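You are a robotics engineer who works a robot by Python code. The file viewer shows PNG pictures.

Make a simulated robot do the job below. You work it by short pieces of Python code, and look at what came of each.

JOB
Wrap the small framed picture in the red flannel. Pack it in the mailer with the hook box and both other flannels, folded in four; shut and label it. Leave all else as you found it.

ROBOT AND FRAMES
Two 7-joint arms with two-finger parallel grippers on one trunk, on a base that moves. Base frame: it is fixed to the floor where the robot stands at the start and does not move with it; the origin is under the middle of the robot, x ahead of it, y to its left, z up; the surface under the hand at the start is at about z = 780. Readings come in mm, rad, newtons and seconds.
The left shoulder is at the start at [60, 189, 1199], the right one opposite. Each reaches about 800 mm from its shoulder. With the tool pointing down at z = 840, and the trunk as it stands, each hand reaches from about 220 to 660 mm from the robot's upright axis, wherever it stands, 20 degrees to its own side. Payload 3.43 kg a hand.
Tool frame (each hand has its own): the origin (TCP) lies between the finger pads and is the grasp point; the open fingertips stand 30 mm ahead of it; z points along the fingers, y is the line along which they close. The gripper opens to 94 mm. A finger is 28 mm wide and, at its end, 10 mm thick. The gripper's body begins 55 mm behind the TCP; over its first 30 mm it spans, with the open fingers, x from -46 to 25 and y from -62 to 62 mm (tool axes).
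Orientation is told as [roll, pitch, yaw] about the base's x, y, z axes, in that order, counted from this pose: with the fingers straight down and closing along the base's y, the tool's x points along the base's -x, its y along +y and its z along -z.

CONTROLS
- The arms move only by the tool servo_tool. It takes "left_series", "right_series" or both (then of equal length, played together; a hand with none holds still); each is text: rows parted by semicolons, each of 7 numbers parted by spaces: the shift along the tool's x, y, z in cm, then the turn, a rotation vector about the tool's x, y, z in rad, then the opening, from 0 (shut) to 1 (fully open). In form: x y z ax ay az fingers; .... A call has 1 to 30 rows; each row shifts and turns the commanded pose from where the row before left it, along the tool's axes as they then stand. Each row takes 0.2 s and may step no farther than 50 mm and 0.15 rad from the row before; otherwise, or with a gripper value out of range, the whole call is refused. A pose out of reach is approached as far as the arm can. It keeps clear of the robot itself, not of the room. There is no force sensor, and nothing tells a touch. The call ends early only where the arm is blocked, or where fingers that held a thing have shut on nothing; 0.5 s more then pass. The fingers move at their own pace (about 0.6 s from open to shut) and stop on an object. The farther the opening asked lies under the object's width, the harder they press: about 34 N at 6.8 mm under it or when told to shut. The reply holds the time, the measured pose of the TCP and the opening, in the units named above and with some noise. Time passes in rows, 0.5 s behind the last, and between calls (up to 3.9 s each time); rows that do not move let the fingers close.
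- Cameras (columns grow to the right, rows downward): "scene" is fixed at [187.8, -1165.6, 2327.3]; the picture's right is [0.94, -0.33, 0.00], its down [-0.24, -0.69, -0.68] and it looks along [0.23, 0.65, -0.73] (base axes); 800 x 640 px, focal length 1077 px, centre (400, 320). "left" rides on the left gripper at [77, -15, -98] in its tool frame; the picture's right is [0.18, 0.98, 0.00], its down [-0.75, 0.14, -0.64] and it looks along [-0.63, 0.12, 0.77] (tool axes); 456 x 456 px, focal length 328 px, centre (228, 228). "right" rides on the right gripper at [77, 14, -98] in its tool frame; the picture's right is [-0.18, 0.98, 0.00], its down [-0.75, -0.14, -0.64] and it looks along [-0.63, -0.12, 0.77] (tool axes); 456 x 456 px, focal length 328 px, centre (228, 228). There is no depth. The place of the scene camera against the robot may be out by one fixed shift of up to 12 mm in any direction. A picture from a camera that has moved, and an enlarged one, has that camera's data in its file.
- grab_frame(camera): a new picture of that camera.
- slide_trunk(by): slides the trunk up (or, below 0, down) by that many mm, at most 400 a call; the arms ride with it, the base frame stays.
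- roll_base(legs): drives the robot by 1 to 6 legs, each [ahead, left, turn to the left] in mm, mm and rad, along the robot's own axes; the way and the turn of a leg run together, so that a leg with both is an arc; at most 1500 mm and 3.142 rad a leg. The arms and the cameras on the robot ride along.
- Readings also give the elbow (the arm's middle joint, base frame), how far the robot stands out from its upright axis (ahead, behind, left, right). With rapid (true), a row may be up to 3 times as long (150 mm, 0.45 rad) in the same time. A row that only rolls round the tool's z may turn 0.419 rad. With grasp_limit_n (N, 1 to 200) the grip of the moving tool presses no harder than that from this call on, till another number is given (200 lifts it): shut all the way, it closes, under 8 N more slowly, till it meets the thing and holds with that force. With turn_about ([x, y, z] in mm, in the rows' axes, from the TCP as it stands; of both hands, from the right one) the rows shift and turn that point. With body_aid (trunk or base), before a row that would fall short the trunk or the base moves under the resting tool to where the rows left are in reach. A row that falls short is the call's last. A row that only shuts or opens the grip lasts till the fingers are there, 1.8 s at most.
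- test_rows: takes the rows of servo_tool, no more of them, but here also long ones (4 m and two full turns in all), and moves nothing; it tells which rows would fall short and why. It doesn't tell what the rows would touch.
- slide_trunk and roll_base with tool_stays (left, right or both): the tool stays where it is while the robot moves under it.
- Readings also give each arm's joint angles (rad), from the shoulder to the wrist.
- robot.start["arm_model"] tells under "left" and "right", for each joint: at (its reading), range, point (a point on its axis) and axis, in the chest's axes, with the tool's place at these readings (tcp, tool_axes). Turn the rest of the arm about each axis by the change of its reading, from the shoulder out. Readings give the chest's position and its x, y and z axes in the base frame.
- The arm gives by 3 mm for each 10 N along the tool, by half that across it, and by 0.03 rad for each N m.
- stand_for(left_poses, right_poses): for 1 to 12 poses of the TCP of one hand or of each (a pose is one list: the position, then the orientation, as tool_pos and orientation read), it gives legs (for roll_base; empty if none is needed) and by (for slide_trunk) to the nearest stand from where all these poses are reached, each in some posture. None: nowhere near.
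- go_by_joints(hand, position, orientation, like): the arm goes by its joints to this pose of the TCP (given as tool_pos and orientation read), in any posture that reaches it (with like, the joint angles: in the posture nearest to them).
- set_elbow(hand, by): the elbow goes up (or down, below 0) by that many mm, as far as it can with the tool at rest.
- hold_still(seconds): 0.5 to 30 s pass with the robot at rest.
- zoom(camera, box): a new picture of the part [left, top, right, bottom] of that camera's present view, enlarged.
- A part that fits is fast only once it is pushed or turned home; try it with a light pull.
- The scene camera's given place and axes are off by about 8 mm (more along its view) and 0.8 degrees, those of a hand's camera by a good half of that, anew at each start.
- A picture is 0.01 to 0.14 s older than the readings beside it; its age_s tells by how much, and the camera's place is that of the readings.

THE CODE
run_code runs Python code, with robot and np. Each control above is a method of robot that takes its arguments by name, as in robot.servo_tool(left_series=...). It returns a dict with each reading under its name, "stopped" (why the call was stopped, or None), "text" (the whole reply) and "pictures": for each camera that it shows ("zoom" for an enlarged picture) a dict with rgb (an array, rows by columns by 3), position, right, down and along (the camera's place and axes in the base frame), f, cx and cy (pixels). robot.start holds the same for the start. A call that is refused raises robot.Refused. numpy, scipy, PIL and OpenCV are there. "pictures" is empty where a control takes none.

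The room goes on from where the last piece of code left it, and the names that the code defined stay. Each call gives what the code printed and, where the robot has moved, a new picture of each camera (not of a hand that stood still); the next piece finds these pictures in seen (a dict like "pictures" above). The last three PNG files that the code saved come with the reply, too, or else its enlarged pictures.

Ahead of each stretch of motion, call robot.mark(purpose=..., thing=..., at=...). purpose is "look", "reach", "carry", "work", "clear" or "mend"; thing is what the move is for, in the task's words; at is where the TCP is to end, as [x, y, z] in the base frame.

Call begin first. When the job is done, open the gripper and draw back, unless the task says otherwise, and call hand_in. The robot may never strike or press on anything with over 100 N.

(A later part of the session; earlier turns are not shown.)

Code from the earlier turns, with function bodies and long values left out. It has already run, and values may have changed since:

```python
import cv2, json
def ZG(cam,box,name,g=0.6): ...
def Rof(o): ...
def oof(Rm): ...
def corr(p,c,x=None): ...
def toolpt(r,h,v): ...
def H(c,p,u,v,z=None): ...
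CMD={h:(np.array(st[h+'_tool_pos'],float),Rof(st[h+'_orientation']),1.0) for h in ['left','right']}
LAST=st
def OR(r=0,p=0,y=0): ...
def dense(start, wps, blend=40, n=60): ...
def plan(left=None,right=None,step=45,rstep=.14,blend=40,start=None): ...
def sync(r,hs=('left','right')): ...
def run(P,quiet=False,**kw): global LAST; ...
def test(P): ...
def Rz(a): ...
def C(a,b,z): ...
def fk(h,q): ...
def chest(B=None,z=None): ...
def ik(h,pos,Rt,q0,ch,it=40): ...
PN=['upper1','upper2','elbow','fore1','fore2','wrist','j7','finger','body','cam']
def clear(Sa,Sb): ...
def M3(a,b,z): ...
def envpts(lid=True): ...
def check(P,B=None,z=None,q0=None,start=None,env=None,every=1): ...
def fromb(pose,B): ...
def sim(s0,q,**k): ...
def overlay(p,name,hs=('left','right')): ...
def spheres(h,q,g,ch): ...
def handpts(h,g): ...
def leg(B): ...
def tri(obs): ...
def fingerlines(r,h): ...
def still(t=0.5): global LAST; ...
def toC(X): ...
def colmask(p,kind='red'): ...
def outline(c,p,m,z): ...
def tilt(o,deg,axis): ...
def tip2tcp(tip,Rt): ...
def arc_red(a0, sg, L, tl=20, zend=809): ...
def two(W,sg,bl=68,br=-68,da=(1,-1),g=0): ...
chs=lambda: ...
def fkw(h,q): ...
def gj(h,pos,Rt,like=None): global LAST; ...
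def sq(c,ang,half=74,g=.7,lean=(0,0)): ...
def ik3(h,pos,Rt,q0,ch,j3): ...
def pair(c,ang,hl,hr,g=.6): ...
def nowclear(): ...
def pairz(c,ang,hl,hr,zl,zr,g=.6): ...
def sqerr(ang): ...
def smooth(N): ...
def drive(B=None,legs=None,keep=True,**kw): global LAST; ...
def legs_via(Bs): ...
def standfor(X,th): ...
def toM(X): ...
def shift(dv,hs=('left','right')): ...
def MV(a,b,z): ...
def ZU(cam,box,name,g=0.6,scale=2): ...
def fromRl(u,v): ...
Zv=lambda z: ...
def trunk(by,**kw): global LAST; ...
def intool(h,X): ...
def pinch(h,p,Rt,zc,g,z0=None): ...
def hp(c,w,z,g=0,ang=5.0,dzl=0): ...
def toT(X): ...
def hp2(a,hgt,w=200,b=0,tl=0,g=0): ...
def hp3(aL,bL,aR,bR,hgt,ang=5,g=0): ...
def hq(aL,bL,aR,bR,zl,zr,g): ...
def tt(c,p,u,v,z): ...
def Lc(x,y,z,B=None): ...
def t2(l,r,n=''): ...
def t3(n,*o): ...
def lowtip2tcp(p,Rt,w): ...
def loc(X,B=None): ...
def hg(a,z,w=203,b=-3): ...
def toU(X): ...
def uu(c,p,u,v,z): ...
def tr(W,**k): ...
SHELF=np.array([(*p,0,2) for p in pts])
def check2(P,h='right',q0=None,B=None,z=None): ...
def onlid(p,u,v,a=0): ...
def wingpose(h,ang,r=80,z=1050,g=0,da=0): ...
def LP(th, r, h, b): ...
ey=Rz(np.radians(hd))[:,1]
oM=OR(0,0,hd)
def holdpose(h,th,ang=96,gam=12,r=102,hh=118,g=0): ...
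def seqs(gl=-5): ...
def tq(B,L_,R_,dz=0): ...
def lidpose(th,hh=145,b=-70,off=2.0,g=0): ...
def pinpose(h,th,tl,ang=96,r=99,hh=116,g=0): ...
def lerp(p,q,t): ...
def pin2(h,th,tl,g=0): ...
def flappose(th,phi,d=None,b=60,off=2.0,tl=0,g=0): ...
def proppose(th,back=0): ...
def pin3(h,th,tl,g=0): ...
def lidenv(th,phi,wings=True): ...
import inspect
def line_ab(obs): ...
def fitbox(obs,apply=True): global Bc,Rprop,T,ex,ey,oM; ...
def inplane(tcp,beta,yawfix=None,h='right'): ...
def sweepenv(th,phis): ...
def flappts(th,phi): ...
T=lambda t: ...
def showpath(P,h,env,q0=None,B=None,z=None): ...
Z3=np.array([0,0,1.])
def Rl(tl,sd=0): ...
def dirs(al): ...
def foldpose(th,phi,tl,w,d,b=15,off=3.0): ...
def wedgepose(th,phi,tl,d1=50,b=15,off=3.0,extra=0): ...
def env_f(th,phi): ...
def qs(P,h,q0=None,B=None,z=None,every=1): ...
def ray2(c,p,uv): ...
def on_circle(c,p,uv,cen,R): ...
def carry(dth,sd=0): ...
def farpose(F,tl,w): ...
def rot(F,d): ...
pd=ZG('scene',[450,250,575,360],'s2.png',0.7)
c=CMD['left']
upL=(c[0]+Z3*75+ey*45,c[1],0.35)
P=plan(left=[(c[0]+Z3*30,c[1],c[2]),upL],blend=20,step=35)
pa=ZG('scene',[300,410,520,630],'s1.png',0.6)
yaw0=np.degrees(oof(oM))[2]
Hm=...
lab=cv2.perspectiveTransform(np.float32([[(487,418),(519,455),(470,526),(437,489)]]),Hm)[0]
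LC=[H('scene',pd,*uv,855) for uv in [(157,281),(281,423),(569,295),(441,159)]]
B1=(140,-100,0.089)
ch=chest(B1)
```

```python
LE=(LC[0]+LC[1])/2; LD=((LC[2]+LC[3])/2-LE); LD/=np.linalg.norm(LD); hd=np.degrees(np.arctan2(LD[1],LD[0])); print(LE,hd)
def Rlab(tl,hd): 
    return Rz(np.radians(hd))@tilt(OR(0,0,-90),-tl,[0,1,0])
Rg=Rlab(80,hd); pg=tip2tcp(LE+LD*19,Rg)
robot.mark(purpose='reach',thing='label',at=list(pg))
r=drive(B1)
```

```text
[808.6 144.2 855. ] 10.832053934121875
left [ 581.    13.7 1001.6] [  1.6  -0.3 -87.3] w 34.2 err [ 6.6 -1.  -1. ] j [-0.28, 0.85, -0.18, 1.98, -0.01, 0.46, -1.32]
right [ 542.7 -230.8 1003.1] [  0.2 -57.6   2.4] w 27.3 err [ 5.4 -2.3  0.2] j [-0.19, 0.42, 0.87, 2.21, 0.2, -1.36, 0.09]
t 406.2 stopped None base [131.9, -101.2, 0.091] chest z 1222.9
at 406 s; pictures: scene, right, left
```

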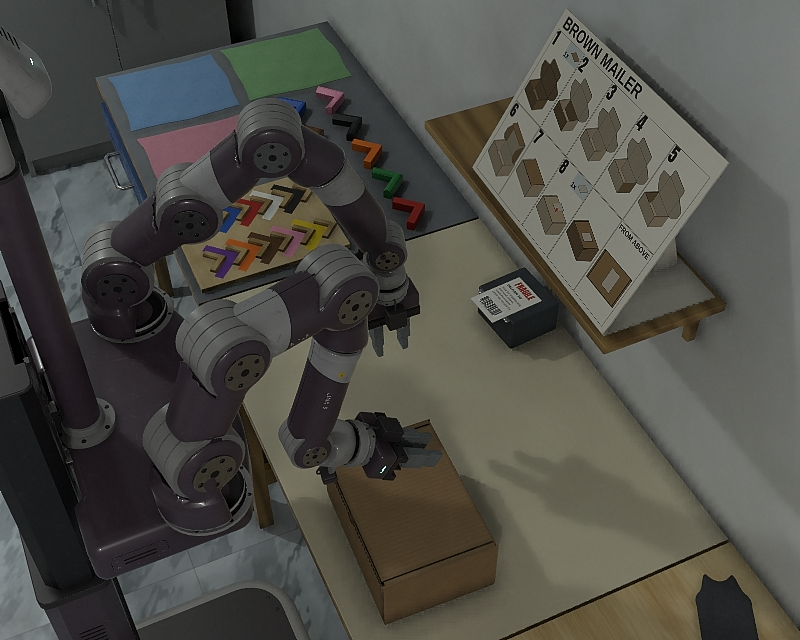

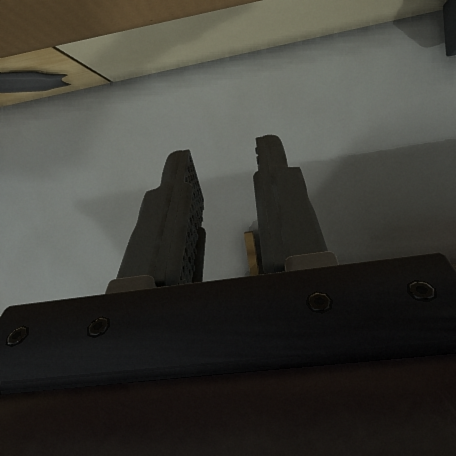

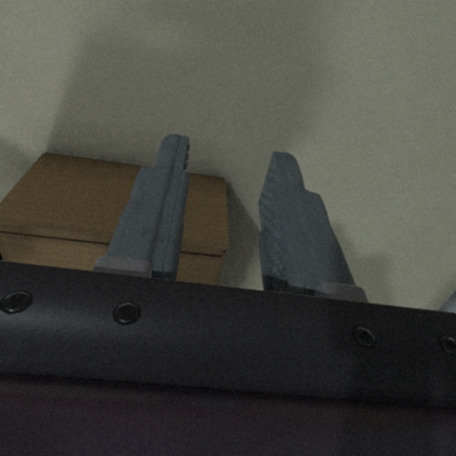

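```python
print(LAST['text'])
sync(LAST)
def shoulder(h):
    Pj,_,_,_=fk(h,np.array(LAST[h+'_joint angles'])); ch=chest(); return ch[0]@Pj[0]+ch[1]
SL=shoulder('left'); print(SL)
def inpl(p,beta,R0,S):
    az=np.arctan2(p[1]-S[1],p[0]-S[0]); return tilt(R0,-beta,[-np.sin(az),np.cos(az),0])
pre=pg-Rg[:,2]*62+Z3*0
R0=OR(0,0,hd-90); c=CMD['left']
w1=np.array([600,45,990.]); w2=np.array([650,90,945.]); 
wp=[(w1,inpl(w1,14,OR(0,0,-86),SL),.36),(np.array([625,70,968.]),inpl(np.array([625,70,968.]),28,OR(0,0,-85),SL),.34),(w2,inpl(w2,44,OR(0,0,-83),SL),.32),(pre,Rg,.28)]
P=plan(left=wp,blend=15,rstep=.13)
q=qs(P['left'],'left'); check(P,env=SHELF); test(P)
q=qs([(pg,Rg,.28)],'left',q)
```

```text
time: 406.2
left_tool_pos: [581.0, 13.7, 1001.6]
left_orientation: [0.028, -0.005, -1.524]
left_gripper_width: 34.2
left_joint angles: [-0.284, 0.853, -0.182, 1.981, -0.007, 0.457, -1.323]
left_elbow: [418.1, 43.9, 1430.8]
right_tool_pos: [542.7, -230.8, 1003.1]
right_orientation: [0.004, -1.006, 0.042]
right_gripper_width: 27.3
right_joint angles: [-0.188, 0.419, 0.874, 2.213, 0.201, -1.365, 0.086]
right_elbow: [429.1, -222.0, 1379.0]
trunk travel left (down, up): [-795.0, 195.0]
robot x, y, heading: [131.9, -101.2, 0.091]
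stands out: [500.0, 260.0, 270.0, 260.0]
chest position: [136.8, -100.8, 1222.9]
chest axes: [[0.996, 0.0897, -0.0024], [-0.0897, 0.996, -0.0003], [0.0023, 0.0005, 1.0]]
[ 172.1   94.5 1123.3]
0 [ -20.  253. 1001.] -0.29 0.87 -0.19 1.95 -0.02 0.47 -1.38 0 w 33
1 [ -18.  256. 1000.] -0.29 0.87 -0.18 1.96 -0.05 0.44 -1.47 0 w 33
2 [-17. 259. 999.] -0.28 0.87 -0.18 1.97 -0.08 0.41 -1.57 0 w 33
3 [-15. 261. 998.] -0.28 0.87 -0.18 1.98 -0.11 0.38 -1.67 0 w 33
4 [-13. 264. 997.] -0.27 0.86 -0.17 1.99 -0.13 0.35 -1.78 0 w 33
5 [-11. 267. 996.] -0.27 0.86 -0.17 2.00 -0.15 0.32 -1.89 0 w 33
6 [ -9. 270. 995.] -0.26 0.86 -0.16 2.02 -0.16 0.28 -2.01 0 w 33
7 [ -7. 272. 994.] -0.25 0.85 -0.16 2.03 -0.17 0.25 -2.14 0 w 34
8 [ -5. 275. 993.] -0.24 0.85 -0.16 2.04 -0.15 0.21 -2.29 0 w 34
9 [ -3. 278. 991.] -0.23 0.85 -0.15 2.05 -0.12 0.18 -2.46 0 w 34
10 [ -2. 281. 990.] -0.21 0.85 -0.15 2.06 -0.05 0.15 -2.67 0 w 34
11 [  9. 291. 982.] -0.18 0.86 -0.12 2.08 0.16 -0.01 -2.95 0 w 33
12 [ 22. 303. 970.] -0.15 0.55 0.56 1.71 0.01 -0.13 -2.82 0 w 32
13 [ 34. 312. 960.] -0.13 0.58 0.61 1.70 0.01 -0.33 -2.82 0 w 31
14 [ 46. 320. 950.] -0.11 0.62 0.66 1.67 0.00 -0.52 -2.82 0 w 30
15 [ 56. 326. 941.] -0.09 0.67 0.70 1.63 -0.03 -0.65 -2.74 0 w 30
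16 [ 64. 329. 935.] -0.07 0.71 0.71 1.59 -0.07 -0.73 -2.61 0 w 30
17 [ 71. 332. 929.] -0.05 0.76 0.72 1.55 -0.09 -0.81 -2.49 0 w 29
18 [ 79. 336. 922.] -0.04 0.81 0.73 1.50 -0.10 -0.88 -2.39 0 w 29
19 [ 87. 339. 916.] -0.04 0.87 0.74 1.45 -0.10 -0.95 -2.28 0 w 29
20 [ 94. 342. 910.] -0.04 0.93 0.74 1.40 -0.08 -1.01 -2.18 0 w 28
21 [102. 345. 903.] -0.04 0.99 0.74 1.34 -0.06 -1.07 -2.08 0 w 28
22 [110. 348. 897.] -0.04 1.05 0.73 1.28 -0.02 -1.12 -1.99 0 w 28
23 [117. 351. 891.] -0.05 1.11 0.72 1.21 0.02 -1.16 -1.89 0 w 27
24 [125. 354. 885.] -0.06 1.18 0.70 1.14 0.07 -1.19 -1.80 0 w 27
25 [133. 357. 878.] -0.08 1.25 0.68 1.07 0.13 -1.21 -1.71 0 w 27
26 [138. 360. 873.] -0.09 1.30 0.66 1.02 0.18 -1.22 -1.64 0 w 26
27 [141. 361. 871.] -0.10 1.33 0.64 0.99 0.20 -1.22 -1.61 0 w 26
28 rows {'arms': (131, 0, 'elbow', 'elbow'), 'envleft': (107, 10, 'cam', 'other'), 'lowleft': (835, 27, 'body')}
28 rows: every row is in reach
0 [202. 369. 860.] -0.07 1.55 0.44 0.75 0.20 -1.00 -1.65 0 w 26
at 406 s; pictures: scene
```

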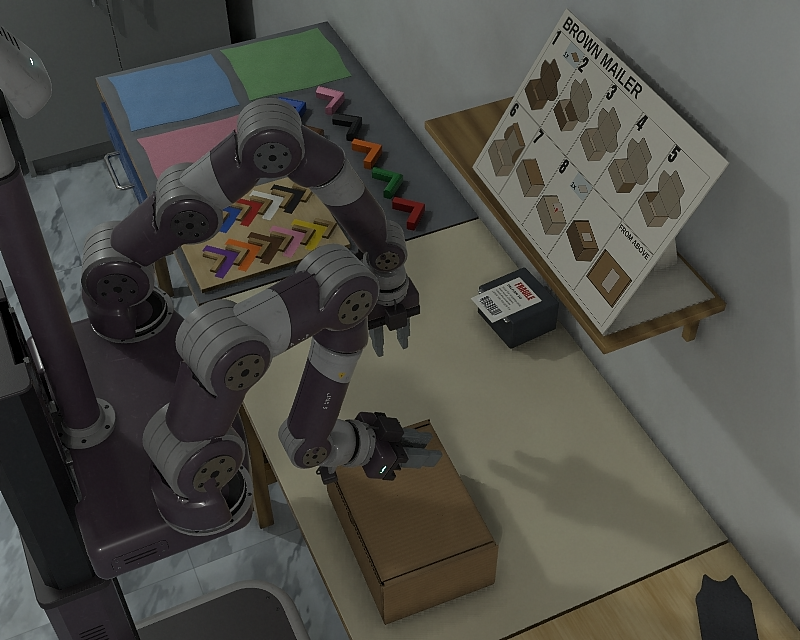

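```python
for w in [CMD['left']]+wp: print(np.round(w[0]),np.degrees(oof(w[1])).round(1))
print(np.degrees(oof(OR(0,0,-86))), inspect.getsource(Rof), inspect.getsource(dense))
```

```text
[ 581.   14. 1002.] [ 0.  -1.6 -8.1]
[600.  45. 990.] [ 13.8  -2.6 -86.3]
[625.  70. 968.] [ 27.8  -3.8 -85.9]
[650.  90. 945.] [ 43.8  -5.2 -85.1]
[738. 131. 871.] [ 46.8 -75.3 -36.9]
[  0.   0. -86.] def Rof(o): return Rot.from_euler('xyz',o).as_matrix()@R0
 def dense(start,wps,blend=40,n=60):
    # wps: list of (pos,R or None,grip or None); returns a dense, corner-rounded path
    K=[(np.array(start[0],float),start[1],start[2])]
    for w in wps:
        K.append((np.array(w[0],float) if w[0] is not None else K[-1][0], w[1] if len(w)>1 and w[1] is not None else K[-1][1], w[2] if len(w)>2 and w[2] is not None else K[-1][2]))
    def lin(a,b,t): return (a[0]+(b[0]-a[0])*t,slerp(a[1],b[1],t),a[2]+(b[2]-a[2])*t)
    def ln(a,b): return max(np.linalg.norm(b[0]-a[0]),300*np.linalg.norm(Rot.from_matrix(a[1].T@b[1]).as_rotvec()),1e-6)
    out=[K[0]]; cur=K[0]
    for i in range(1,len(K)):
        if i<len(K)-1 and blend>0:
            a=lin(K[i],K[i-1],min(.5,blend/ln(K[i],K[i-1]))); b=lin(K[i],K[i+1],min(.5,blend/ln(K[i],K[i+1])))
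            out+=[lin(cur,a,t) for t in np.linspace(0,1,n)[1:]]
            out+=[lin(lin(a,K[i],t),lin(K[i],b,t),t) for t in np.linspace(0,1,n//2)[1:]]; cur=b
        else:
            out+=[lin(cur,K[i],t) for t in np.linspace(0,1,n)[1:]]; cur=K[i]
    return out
at 406 s; pictures: none, as the robot has not moved
```

```python
R0=np.diag([-1.,1,-1])
import types
used=set()
for n in ['Rof','oof','OR','dense','slerp','arclen','nrows','sample','plan','run','rows_from','show','sync','test','check','ik','fk','chest','spheres','handpts','clear','H','hit','ray','corr','tri','gamma','drive','trunk','leg','base','Rz','tilt','toolpt','gj','still']:
    f=globals()[n]
    def names(co):
        s=set(co.co_names)
        for k in co.co_consts:
            if isinstance(k,types.CodeType): s|=names(k)
        return s
    used|={x for x in names(f.__code__) if x in globals()}
print({u:type(globals()[u]).__name__ for u in sorted(used)})
print(np.degrees(oof(CMD['left'][1])),np.degrees(oof(CMD['right'][1])),np.degrees(oof(Rg)))
w1=np.array([602,48,988.]); w15=np.array([625,70,968.]); w2=np.array([650,90,945.])
wp=[(w1,inpl(w1,14,OR(0,0,-86),SL),.36),(w15,inpl(w15,28,OR(0,0,-85),SL),.34),(w2,inpl(w2,44,OR(0,0,-83),SL),.32),(pre,Rg,.28)]
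P=plan(left=wp,blend=15,rstep=.13)
q=qs(P['left'],'left'); check(P,env=SHELF); test(P)
q=qs([(pg,Rg,.28)],'left',q)
```

```text
{'AM': 'dict', 'CAMT': 'dict', 'CMD': 'dict', 'CORR': 'dict', 'ENV': 'ndarray', 'LAST': 'dict', 'PN': 'list', 'R0': 'ndarray', 'Rof': 'function', 'Rot': 'type', 'Rz': 'function', 'T': 'function', 'ZT': 'float64', 'arclen': 'function', 'base': 'function', 'boxpts': 'function', 'cdist': 'function', 'chest': 'function', 'clear': 'function', 'corr': 'function', 'dense': 'function', 'fk': 'function', 'handpts': 'function', 'hit': 'function', 'ik': 'function', 'leg': 'function', 'np': 'module', 'nrows': 'function', 'oof': 'function', 'profile': 'function', 'ray': 'function', 'robot': 'Robot', 'rows_from': 'function', 'sample': 'function', 'show': 'function', 'slerp': 'function', 'solve': 'function', 'spheres': 'function', 'sync': 'function'}
[  1.6  -0.3 -87.3] [  0.2 -57.6   2.4] [ 80.   -0.  -79.2]
0 [-14. 261. 997.] -0.26 0.87 -0.17 1.98 -0.01 0.38 -1.33 0 w 33
1 [ -2. 280. 990.] -0.21 0.86 -0.15 2.03 -0.02 0.19 -1.37 0 w 34
2 [ 10. 292. 981.] -0.18 0.91 -0.21 2.12 0.29 -0.01 -1.69 0 w 33
3 [ 22. 302. 971.] -0.15 0.84 0.00 2.05 0.01 -0.20 -1.43 0 w 32
4 [ 33. 311. 961.] -0.13 0.88 0.04 2.05 0.00 -0.39 -1.44 0 w 31
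5 [ 44. 319. 952.] -0.11 0.93 0.07 2.04 0.00 -0.58 -1.44 0 w 31
6 [ 57. 326. 941.] -0.10 1.00 0.10 2.01 0.02 -0.76 -1.46 0 w 30
7 [ 73. 333. 927.] -0.10 1.09 0.12 1.93 0.07 -0.91 -1.49 0 w 29
8 [ 89. 340. 914.] -0.10 1.19 0.13 1.84 0.11 -1.04 -1.52 0 w 28
9 [106. 346. 900.] -0.10 1.30 0.13 1.73 0.14 -1.16 -1.54 0 w 28
10 [122. 353. 887.] -0.10 1.42 0.12 1.59 0.17 -1.25 -1.56 0 w 27
11 [135. 358. 876.] -0.10 1.52 0.10 1.47 0.19 -1.30 -1.58 0 w 27
12 [141. 361. 871.] -0.10 1.57 0.09 1.40 0.20 -1.32 -1.59 0 w 26
13 rows {'arms': (137, 0, 'elbow', 'elbow'), 'envleft': (151, 0, 'j7', 'other'), 'lowleft': (835, 12, 'body')}
13 rows: every row is in reach
0 [202. 369. 860.] -0.07 1.74 -0.03 1.11 0.19 -1.08 -1.63 0 w 26
at 406 s; pictures: scene
```

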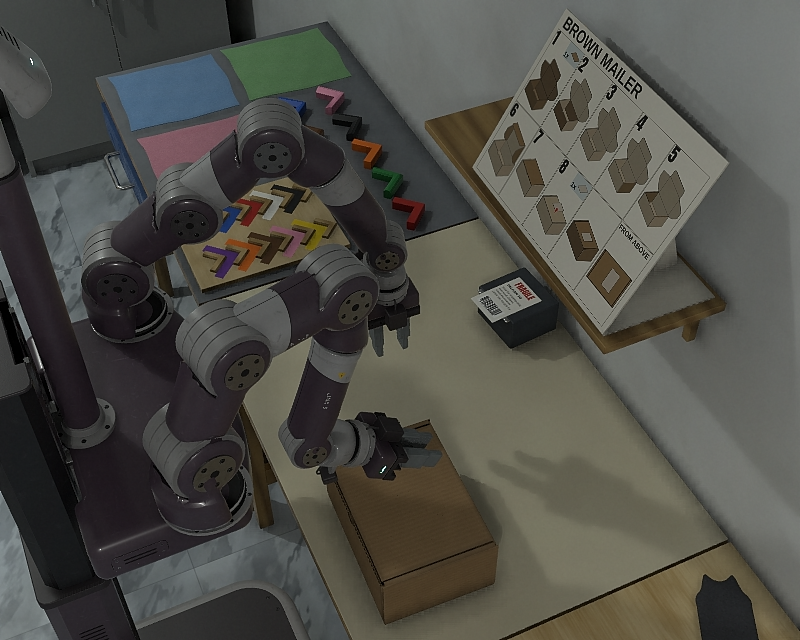

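```python
robot.mark(purpose='reach',thing='label',at=list(pg))
r=run(P)
pl=ZU('left',[100,40,380,320],'l.png',0.6)
pd=ZG('scene',[430,255,570,367],'s2.png',0.7)
```

```text
left [737.7 130.4 872.1] [ 80.    0.  -79.1] w 28.2 err [-0.6 -0.3  1.1] j [-0.09, 1.57, 0.06, 1.46, 0.19, -1.36, -1.58]
t 409.2 stopped None base [131.8, -101.3, 0.091] chest z 1222.9
at 409 s; pictures: scene, left, l.png, s2.png
```

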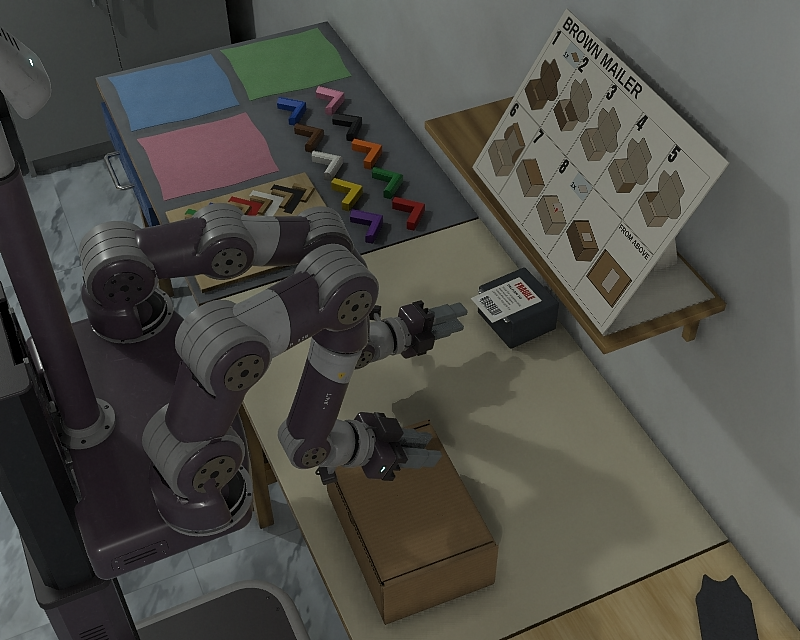

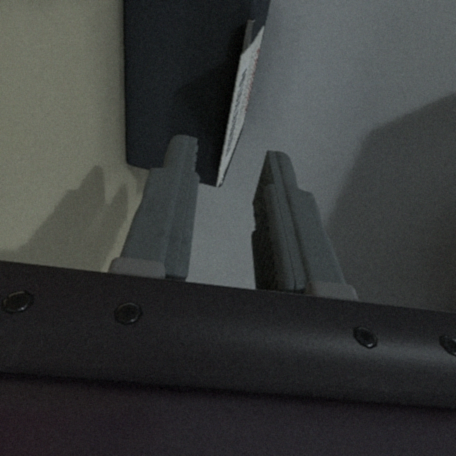

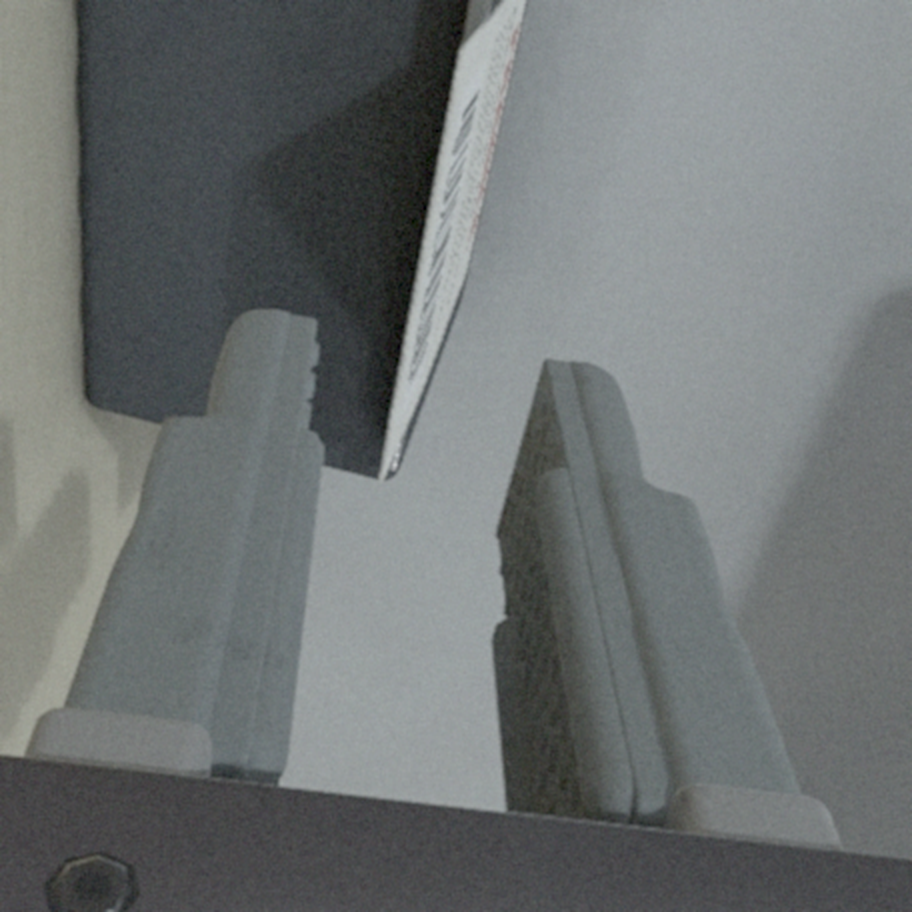

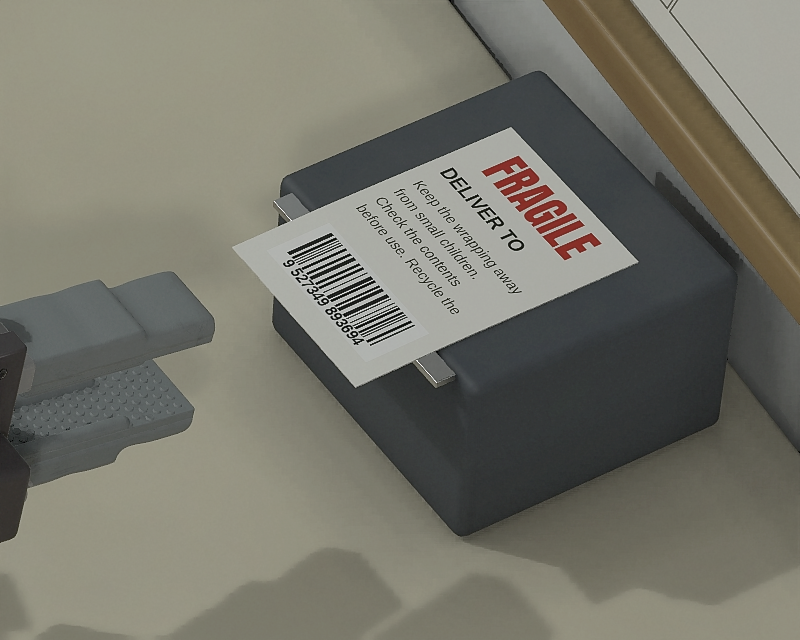

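```python
NL=t3('NL',('scene',pd,(232,247)),('left',pl,(459,51))); NR=t3('NR',('scene',pd,(357,387)),('left',pl,(381,479)))
zl=(NL[2]+NR[2])/2
FRc=H('scene',pd,638,262,zl); FLc=H('scene',pd,512,127,zl); bar=H('scene',pd,434,383,zl-1); barL=H('scene',pd,273,203,zl-1)
E0=(NL+NR)/2; D0=(FRc+FLc)/2-E0; D0[2]=0; Ln=np.linalg.norm(D0); D0/=Ln
print(E0,np.degrees(np.arctan2(D0[1],D0[0])),Ln,np.linalg.norm(NL-NR),'bar',(bar-E0)@D0,(barL-E0)@D0)
def proj(c,p,X):
    p=corr(p,c); d=np.array(X)-p['position']; z=d@p['along']; return np.array([p['cx']+p['f']*(d@p['right'])/z,p['cy']+p['f']*(d@p['down'])/z])
for v in ([14,-14.1,30],[-14,-14.1,30],[14,14.1,30],[-14,14.1,30]):
    X=toolpt(LAST,'left',v); print(v,X.round(1),proj('scene',pd,X).round(0),proj('left',pl,X).round(0))
Rt=Rof(LAST['left_orientation']); print('in tool',[(Rt.T@(X-LAST['left_tool_pos'])).round(1) for X in (NL,NR,E0)])
```

```text
NL [801.1 181.3 858.4] [2.1, 2.1]
NR [816.3 107.1 858.5] [2.8, 2.8]
[808.7 144.2 858.5] 9.360087937068327 112.73525573854288 75.74204423929528 bar 23.061278813984007 21.16626794002849
[14, -14.1, 30] [761.7 149.3 853. ] [157. 344.] [316. 325.]
[-14, -14.1, 30] [766.9 121.8 853. ] [203. 397.] [292. 504.]
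[14, 14.1, 30] [766.5 150.2 880.8] [172. 281.] [530. 362.]
[-14, 14.1, 30] [771.8 122.7 880.8] [218. 333.] [483. 533.]
in tool [array([38. , -1. , 73.1]), array([-37.7,  -0.7,  74. ]), array([ 0.2, -0.9, 73.6])]
at 409 s; pictures: none, as the robot has not moved
```

```python
o_=np.array([7,-12.])
NL=t3('NL',('scene',pd,tuple(np.array((232,247))+o_)),('left',pl,(459-7,51+2))); NR=t3('NR',('scene',pd,tuple(np.array((357,387))+o_)),('left',pl,(381-7,479+2)))
zl=(NL[2]+NR[2])/2
Hs=lambda u,v,z: H('scene',pd,u+o_[0],v+o_[1],z)
FRc=Hs(638,262,zl); FLc=Hs(512,127,zl); bar=Hs(434,383,zl-1); barL=Hs(273,203,zl-1); NLs=Hs(232,247,zl); NRs=Hs(357,387,zl)
E0=(NL+NR)/2; D0=(FRc+FLc)/2-(NLs+NRs)/2; D0[2]=0; Ln=np.linalg.norm(D0); D0/=Ln
print(E0,(NLs+NRs)/2,np.degrees(np.arctan2(D0[1],D0[0])),Ln,'bar',(bar-E0)@D0,(barL-E0)@D0)
print('in tool',[(Rt.T@(X-LAST['left_tool_pos'])).round(1) for X in (NL,NR,E0)])
```

```text
NL [804.5 182.5 858.7] [0.2, 0.2]
NR [818.7 107.5 859. ] [0.0, 0.0]
[811.6 145.  858.9] [811.6 145.1 858.9] 10.846326763540093 114.78386366550131 bar 23.56732906007525 24.371389907170986
in tool [array([38.5, -0. , 76.6]), array([-37.7,   0.2,  76.3]), array([ 0.4,  0.1, 76.5])]
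at 409 s; pictures: none, as the robot has not moved
```

```python
hd=10.8; Rg=Rlab(86,hd); pg=tip2tcp(E0+D0*18-Z3*0.6,Rg)+[0.6,0.3,-0.6]
P=plan(left=[(pg-Rg[:,2]*25,Rg,.24),(pg,Rg,.2)],step=25,blend=10)
P['left']+=[(pg,Rg,.2),(pg,Rg,0)]
check(P,env=SHELF); test(P)
robot.mark(purpose='reach',thing='label',at=list(pg))
r=run(P,grasp_limit_n=35)
pl=ZU('left',[100,40,380,320],'l.png',0.6)
pd=ZG('scene',[430,255,570,367],'s2.png',0.7)
```

```text
6 rows {'arms': (221, 5, 'elbow', 'body'), 'envleft': (205, 0, 'fore1', 'other'), 'lowleft': (818, 5, 'body')}
6 rows: every row is in reach
left [800.1 142.6 863.4] [ 86.5   0.  -79.2] w 0.3 err [-0.4 -0.5  3.6] j [-0.06, 1.81, -0.05, 1.07, 0.17, -1.2, -1.62]
t 410.9 stopped None base [131.8, -101.3, 0.091] chest z 1223.2
at 411 s; pictures: scene, left, l.png, s2.png
```

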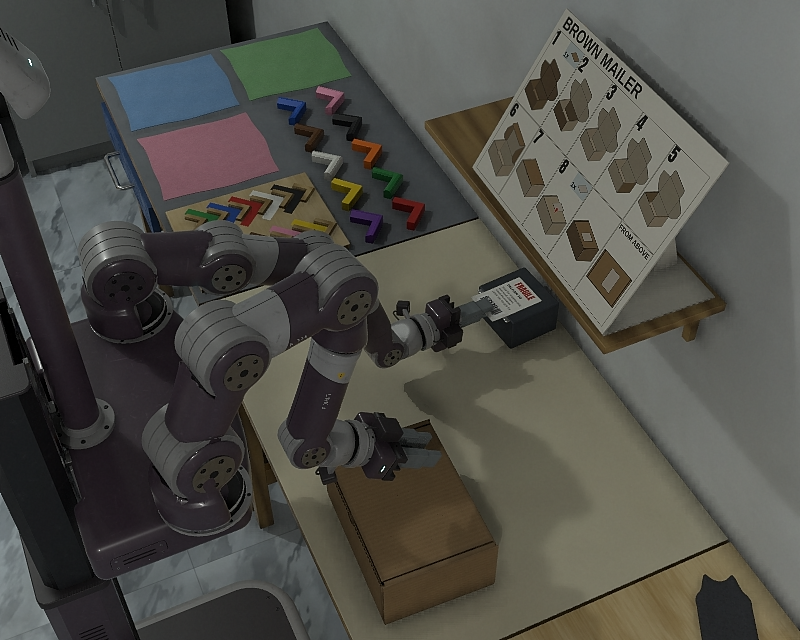

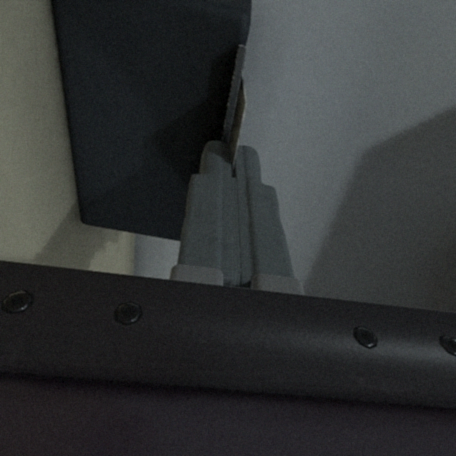

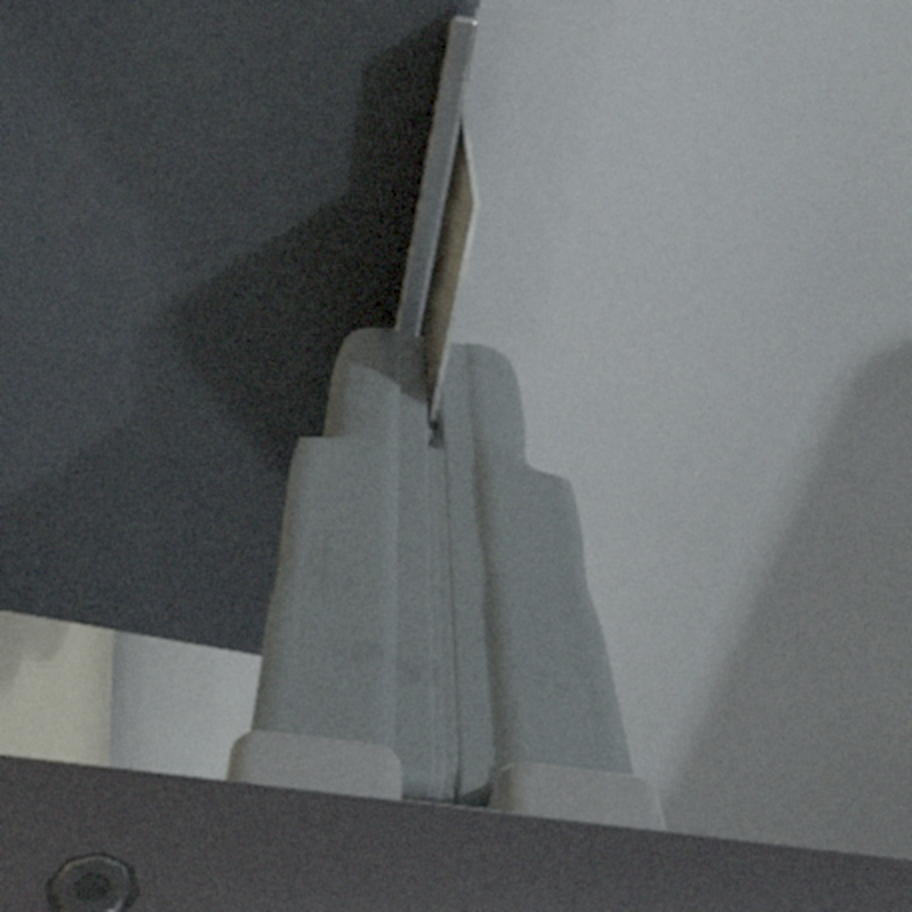

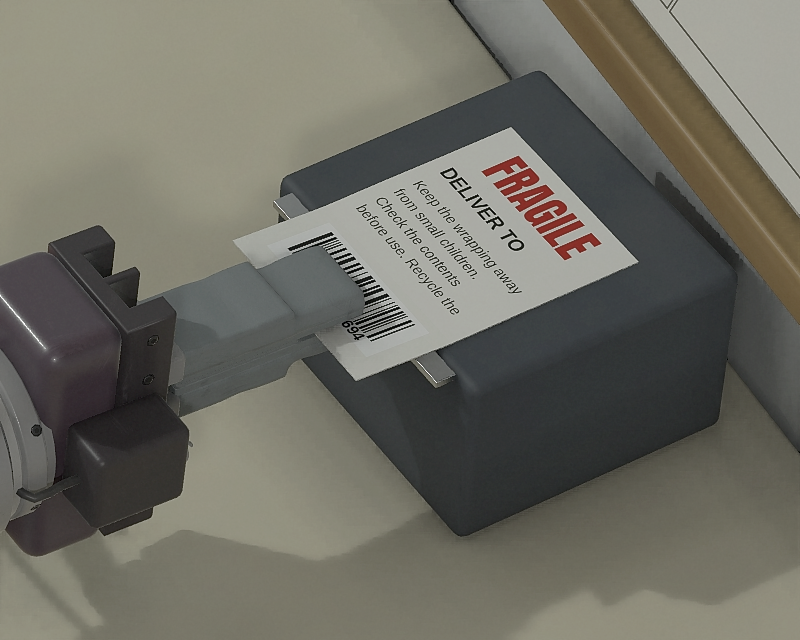

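```python
c=CMD['left']
robot.mark(purpose='carry',thing='label',at=list(M3(-160,-20,915)))
r=run({'left':[(c[0]-D0*d+Z3*z,c[1],0) for d,z in [(3,1),(8,3),(15,6),(24,10),(34,15)]]})
pl=ZU('left',[100,0,380,320],'l.png',0.6)
pd=ZG('scene',[430,255,570,367],'s2.png',0.7)
```

```text
left [767.4 136.4 876.2] [ 86.    0.1 -79.2] w 0.3 err [ 0.3 -0.3  1.4] j [-0.08, 1.67, 0.03, 1.28, 0.18, -1.35, -1.6]
t 413.1 stopped None base [131.8, -101.3, 0.091] chest z 1223.2
at 413 s; pictures: scene, left, l.png, s2.png
```

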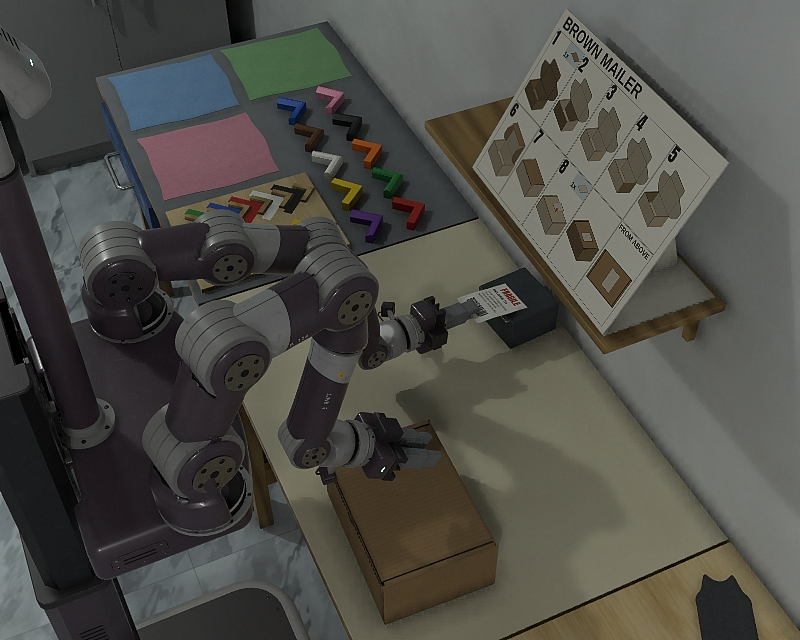

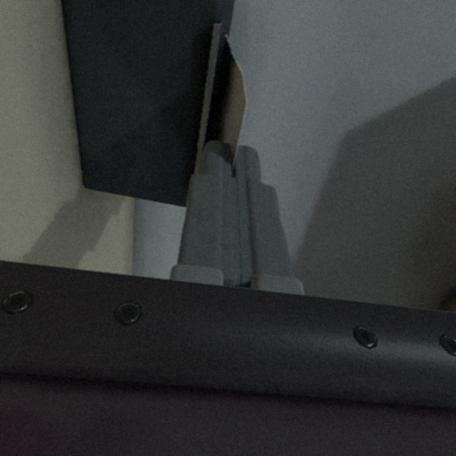

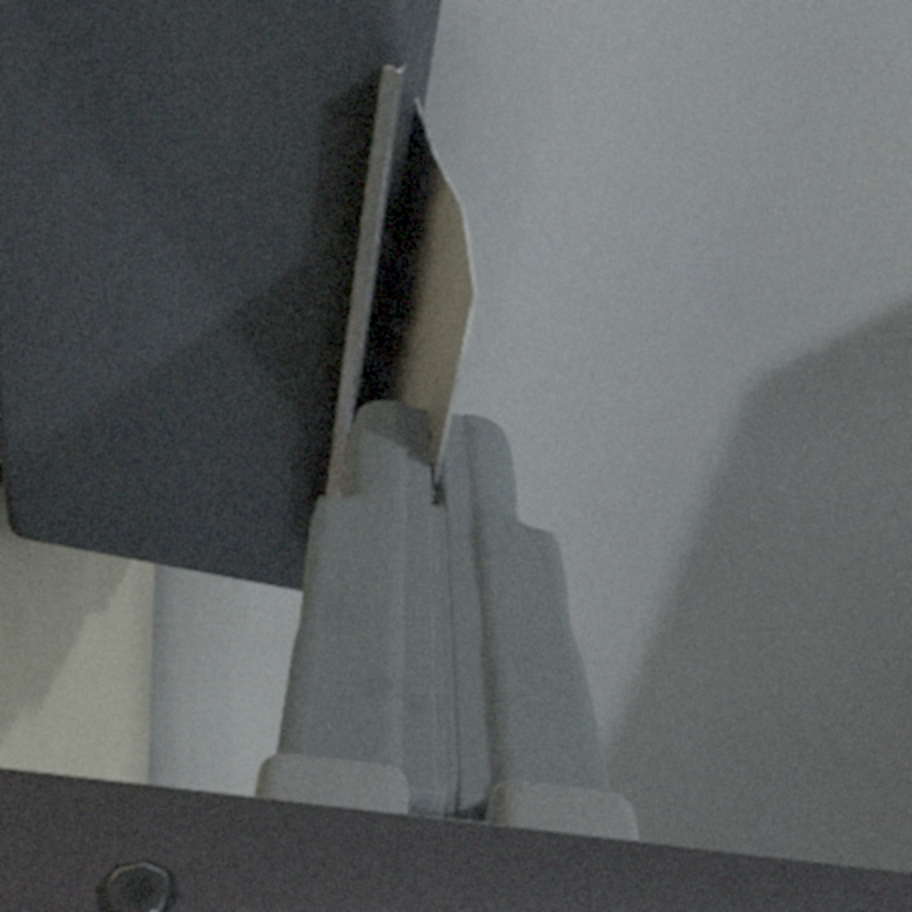

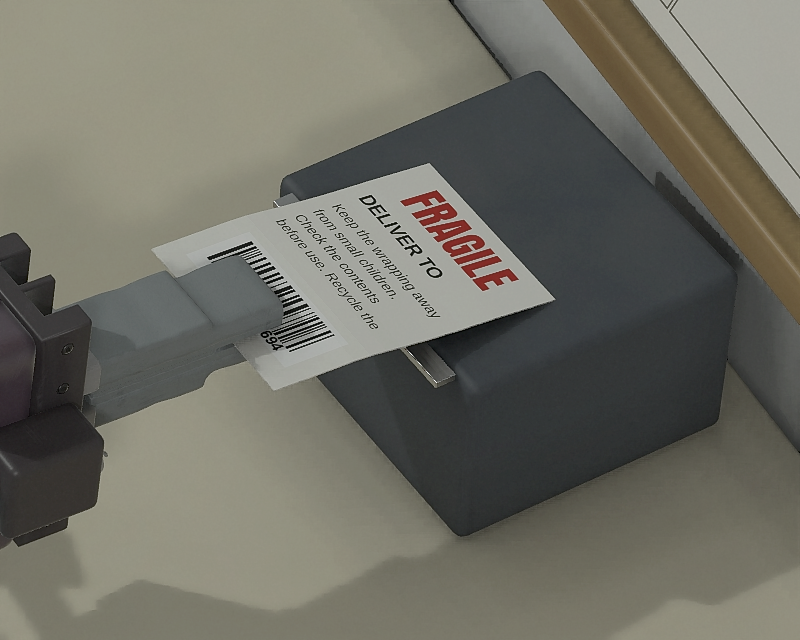

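```python
Rp=Rlab(68,yaw0); pp=tip2tcp(M3(-132,-20,909),Rp)
qL0=np.array(LAST['left_joint angles']); qR0=[-0.3,0.8,0.5,1.2,0,0.6,0.3]
for bx in (-60,-20,20):
  for by in (-200,-260,-320,-380):
    B=(bx,by,0.089); ch=chest(B); out=[]
    ql,el=ik('left',pp,Rp,[-0.5,0.7,0.7,1.8,-0.5,-1.2,-1.2],ch); Sl=spheres('left',ql,0,ch)
    wl=(ch[0].T@(pp-Rp[:,2]*205-ch[1]))
    for tl in (0,10):
        Rr=T(tl); prr=tip2tcp(M3(-55,-20,898),Rr); qr,er=ik('right',prr,Rr,qR0,ch); Sr=spheres('right',qr,0.4,ch); d,a,b=clear(Sl,Sr)
        out.append(f'tl{tl}: e{er:.0f} j6 {qr[5]:.2f} clr {d:.0f} {PN[a]}/{PN[b]}')
    print(B,'L',ql.round(1),round(el),'wrist',wl.round(0),' | '.join(out))
```

```text
(-60, -200, 0.089) L [-0.8  1.1  0.5  1.3  0.9 -1.  -1.8] 0 wrist [ 319. -104. -226.] tl0: e19 j6 0.80 clr 23 elbow/upper2 | tl10: e0 j6 0.64 clr 24 elbow/upper2
(-60, -260, 0.089) L [-0.7  1.   0.6  1.4  0.7 -1.1 -1.6] 0 wrist [ 324.  -44. -226.] tl0: e18 j6 0.89 clr 12 fore1/elbow | tl10: e0 j6 0.71 clr 11 elbow/elbow
(-60, -320, 0.089) L [-0.6  1.   0.7  1.5  0.5 -1.2 -1.6] 0 wrist [ 330.   16. -226.] tl0: e27 j6 0.90 clr 4 elbow/elbow | tl10: e0 j6 0.84 clr -3 elbow/elbow
(-60, -380, 0.089) L [-0.4  0.9  0.7  1.6  0.3 -1.3 -1.5] 0 wrist [ 335.   75. -226.] tl0: e42 j6 0.87 clr 12 elbow/elbow | tl10: e7 j6 0.92 clr 8 elbow/elbow
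(-20, -200, 0.089) L [-0.9  1.1  0.6  1.4  0.9 -1.1 -1.7] 0 wrist [ 279. -100. -226.] tl0: e0 j6 0.81 clr 16 elbow/upper2 | tl10: e0 j6 0.50 clr 23 elbow/upper2
(-20, -260, 0.089) L [-0.8  1.   0.7  1.5  0.8 -1.2 -1.6] 0 wrist [ 284.  -41. -226.] tl0: e0 j6 0.89 clr 11 elbow/upper2 | tl10: e0 j6 0.57 clr 9 elbow/elbow
(-20, -320, 0.089) L [-0.6  0.9  0.7  1.6  0.6 -1.3 -1.5] 0 wrist [ 290.   19. -226.] tl0: e0 j6 0.96 clr -1 elbow/elbow | tl10: e0 j6 0.67 clr -16 elbow/elbow
(-20, -380, 0.089) L [-0.4  0.9  0.8  1.6  0.4 -1.4 -1.5] 0 wrist [ 295.   79. -226.] tl0: e29 j6 0.84 clr -6 elbow/elbow | tl10: e0 j6 0.82 clr -16 elbow/elbow
(20, -200, 0.089) L [-1.   1.   0.6  1.5  1.  -1.2 -1.6] 0 wrist [ 239.  -97. -226.] tl0: e0 j6 0.67 clr 15 elbow/upper2 | tl10: e0 j6 0.38 clr 23 elbow/upper2
(20, -260, 0.089) L [-0.9  0.9  0.7  1.6  0.8 -1.2 -1.5] 0 wrist [ 245.  -37. -226.] tl0: e0 j6 0.74 clr 7 elbow/upper2 | tl10: e0 j6 0.45 clr 10 elbow/elbow
(20, -320, 0.089) L [-0.7  0.9  0.8  1.7  0.6 -1.4 -1.4] 0 wrist [ 250.   23. -226.] tl0: e0 j6 0.83 clr -11 elbow/elbow | tl10: e0 j6 0.54 clr -15 elbow/elbow
(20, -380, 0.089) L [-0.5  0.9  0.9  1.7  0.4 -1.5 -1.4] 0 wrist [ 255.   82. -226.] tl0: e0 j6 0.95 clr -24 elbow/elbow | tl10: e0 j6 0.67 clr -30 elbow/elbow
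at 413 s; pictures: none, as the robot has not moved
```

```python
def Rside(az,beta,roll=0): return Rz(np.radians(az))@tilt(OR(0,0,roll),-beta,[0,1,0])
BOX=np.array([(*M3(a,b,898),0,0) for a in np.arange(-188,1,8) for b in np.arange(-133,134,8)])
qRn=np.array(LAST['right_joint angles'])
for B in [(-40,-200,0.089),(-40,-260,0.089),(-40,-320,0.089),(-50,-360,0.25),(-30,-420,0.45)]:
    ch=chest(B); ql,el=ik('left',pp,Rp,[-0.5,0.7,0.7,1.8,-0.5,-1.2,-1.2],ch); Sl=spheres('left',ql,0,ch)
    print(B,'L',ql.round(1),round(el))
    for az,beta in [(75,45),(60,50),(90,35),(90,45),(20,8)]:
        Rr=Rside(az,beta); prr=tip2tcp(M3(-55,-20,898+14*np.sin(np.radians(beta))),Rr); qr,er=ik('right',prr,Rr,qRn if beta>10 else qR0,ch,it=100); Sr=spheres('right',qr,0.2,ch); d,a,b=clear(Sl,Sr)
        m=Sr[:,4]!=7; d2,a2,_=clear(Sr[m],BOX)
        print('   ',az,beta,qr.round(1),f'e{er:.0f} clr {d:.0f} {PN[a]}/{PN[b]} box {d2:.0f} {PN[a2]}')
```

```text
(-40, -200, 0.089) L [-0.9  1.1  0.5  1.4  0.9 -1.1 -1.7] 0
    75 45 [ 0.2  1.2  0.   1.3 -1.9 -0.8  0.8] e0 clr 41 finger/finger box 36 cam
    60 50 [ 0.2  1.1  0.3  1.4 -1.5 -0.8  0.5] e0 clr 32 finger/finger box 19 cam
    90 35 [ 0.1  1.4 -0.2  1.2 -2.4 -0.9  1. ] e0 clr 49 finger/finger box 60 cam
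    90 45 [ 0.2  1.4 -0.1  1.  -2.2 -1.1  0.9] e0 clr 49 finger/finger box 44 cam
    20 8 [-0.1  1.   0.4  1.   0.   0.6 -0.2] e0 clr 26 elbow/upper2 box 83 body
(-40, -260, 0.089) L [-0.8  1.   0.6  1.5  0.7 -1.2 -1.6] 0
    75 45 [ 0.   1.2  0.1  1.3 -1.8 -0.8  0.8] e0 clr 41 finger/finger box 36 cam
    60 50 [ 0.   1.1  0.3  1.4 -1.3 -0.7  0.5] e0 clr 32 finger/finger box 19 cam
    90 35 [ 0.   1.4 -0.2  1.2 -2.3 -0.9  1.1] e0 clr 49 finger/finger box 60 cam
    90 45 [ 0.1  1.4 -0.1  1.1 -2.1 -1.   0.9] e0 clr 49 finger/finger box 44 cam
    20 8 [-0.2  1.1  0.3  0.9  0.   0.7 -0. ] e0 clr 16 elbow/elbow box 83 body
(-40, -320, 0.089) L [-0.6  0.9  0.7  1.5  0.5 -1.2 -1.5] 0
    75 45 [-0.1  1.3  0.   1.3 -1.8 -0.7  0.9] e0 clr 41 finger/finger box 36 cam
    60 50 [-0.1  1.1  0.3  1.4 -1.2 -0.7  0.5] e0 clr 32 finger/finger box 19 cam
    90 35 [-0.1  1.5 -0.2  1.1 -2.3 -0.9  1.2] e0 clr 49 finger/finger box 60 cam
    90 45 [-0.1  1.4 -0.1  1.  -2.1 -1.   1. ] e0 clr 49 finger/finger box 44 cam
    20 8 [-0.3  1.2  0.3  0.8 -0.   0.8  0.1] e0 clr -4 elbow/elbow box 83 body
(-50, -360, 0.25) L [-0.6  1.   0.7  1.5  0.4 -1.2 -1.6] 0
    75 45 [ 0.   1.2  0.1  1.3 -1.7 -0.7  0.8] e0 clr 41 finger/finger box 36 cam
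    60 50 [-0.   1.1  0.3  1.4 -1.1 -0.7  0.4] e0 clr 32 finger/finger box 19 cam
    90 35 [-0.   1.4 -0.2  1.2 -2.2 -0.8  1.2] e0 clr 49 finger/finger box 60 cam
    90 45 [ 0.1  1.4 -0.1  1.1 -2.  -0.9  0.9] e0 clr 49 finger/finger box 44 cam
    20 8 [-0.2  1.2  0.3  0.8 -0.   0.8  0.2] e0 clr 24 elbow/elbow box 83 body
(-30, -420, 0.45) L [-0.6  1.   0.7  1.5  0.2 -1.2 -1.6] 0
    75 45 [ 0.1  1.1  0.2  1.5 -1.4 -0.6  0.6] e0 clr 41 finger/finger box 36 cam
    60 50 [ 0.1  1.   0.4  1.5 -0.8 -0.7  0.3] e0 clr 32 finger/finger box 19 cam
    90 35 [ 0.1  1.3 -0.1  1.4 -2.1 -0.7  1. ] e0 clr 49 finger/finger box 60 cam
    90 45 [ 0.2  1.2  0.1  1.3 -1.8 -0.8  0.8] e0 clr 49 finger/finger box 44 cam
    20 8 [-0.2  1.   0.4  0.9 -0.1  0.7  0.3] e0 clr 38 body/cam box 83 body
at 413 s; pictures: none, as the robot has not moved
```

```python
c=CMD['left']; B2=(-40,-290,0.089)
Rc_=Rlab(86,6)
wp=[(c[0]-D0*22+Z3*45,c[1],0),(np.array([655,40,1010.]),Rc_,0)]
P=plan(left=wp,blend=30,step=35)
check(P,env=SHELF); test(P)
robot.mark(purpose='carry',thing='label',at=list(pp))
r=run(P)
pl=ZU('left',[60,0,380,320],'l.png',0.6)
pd=ZG('scene',[380,220,560,364],'s2.png',0.7)
```

```text
8 rows {'arms': (116, 7, 'elbow', 'elbow'), 'envleft': (178, 7, 'finger', 'other'), 'lowleft': (848, 0, 'body')}
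8 rows: every row is in reach
left [ 654.3   38.8 1010.3] [ 86.3   0.2 -83.9] w 0.3 err [-0.7 -1.2  0.3] j [-0.36, 1.09, 0.26, 1.99, 0.38, -1.7, -1.5]
t 415.2 stopped None base [131.8, -101.3, 0.091] chest z 1223.2
at 415 s; pictures: scene, left, l.png, s2.png
```

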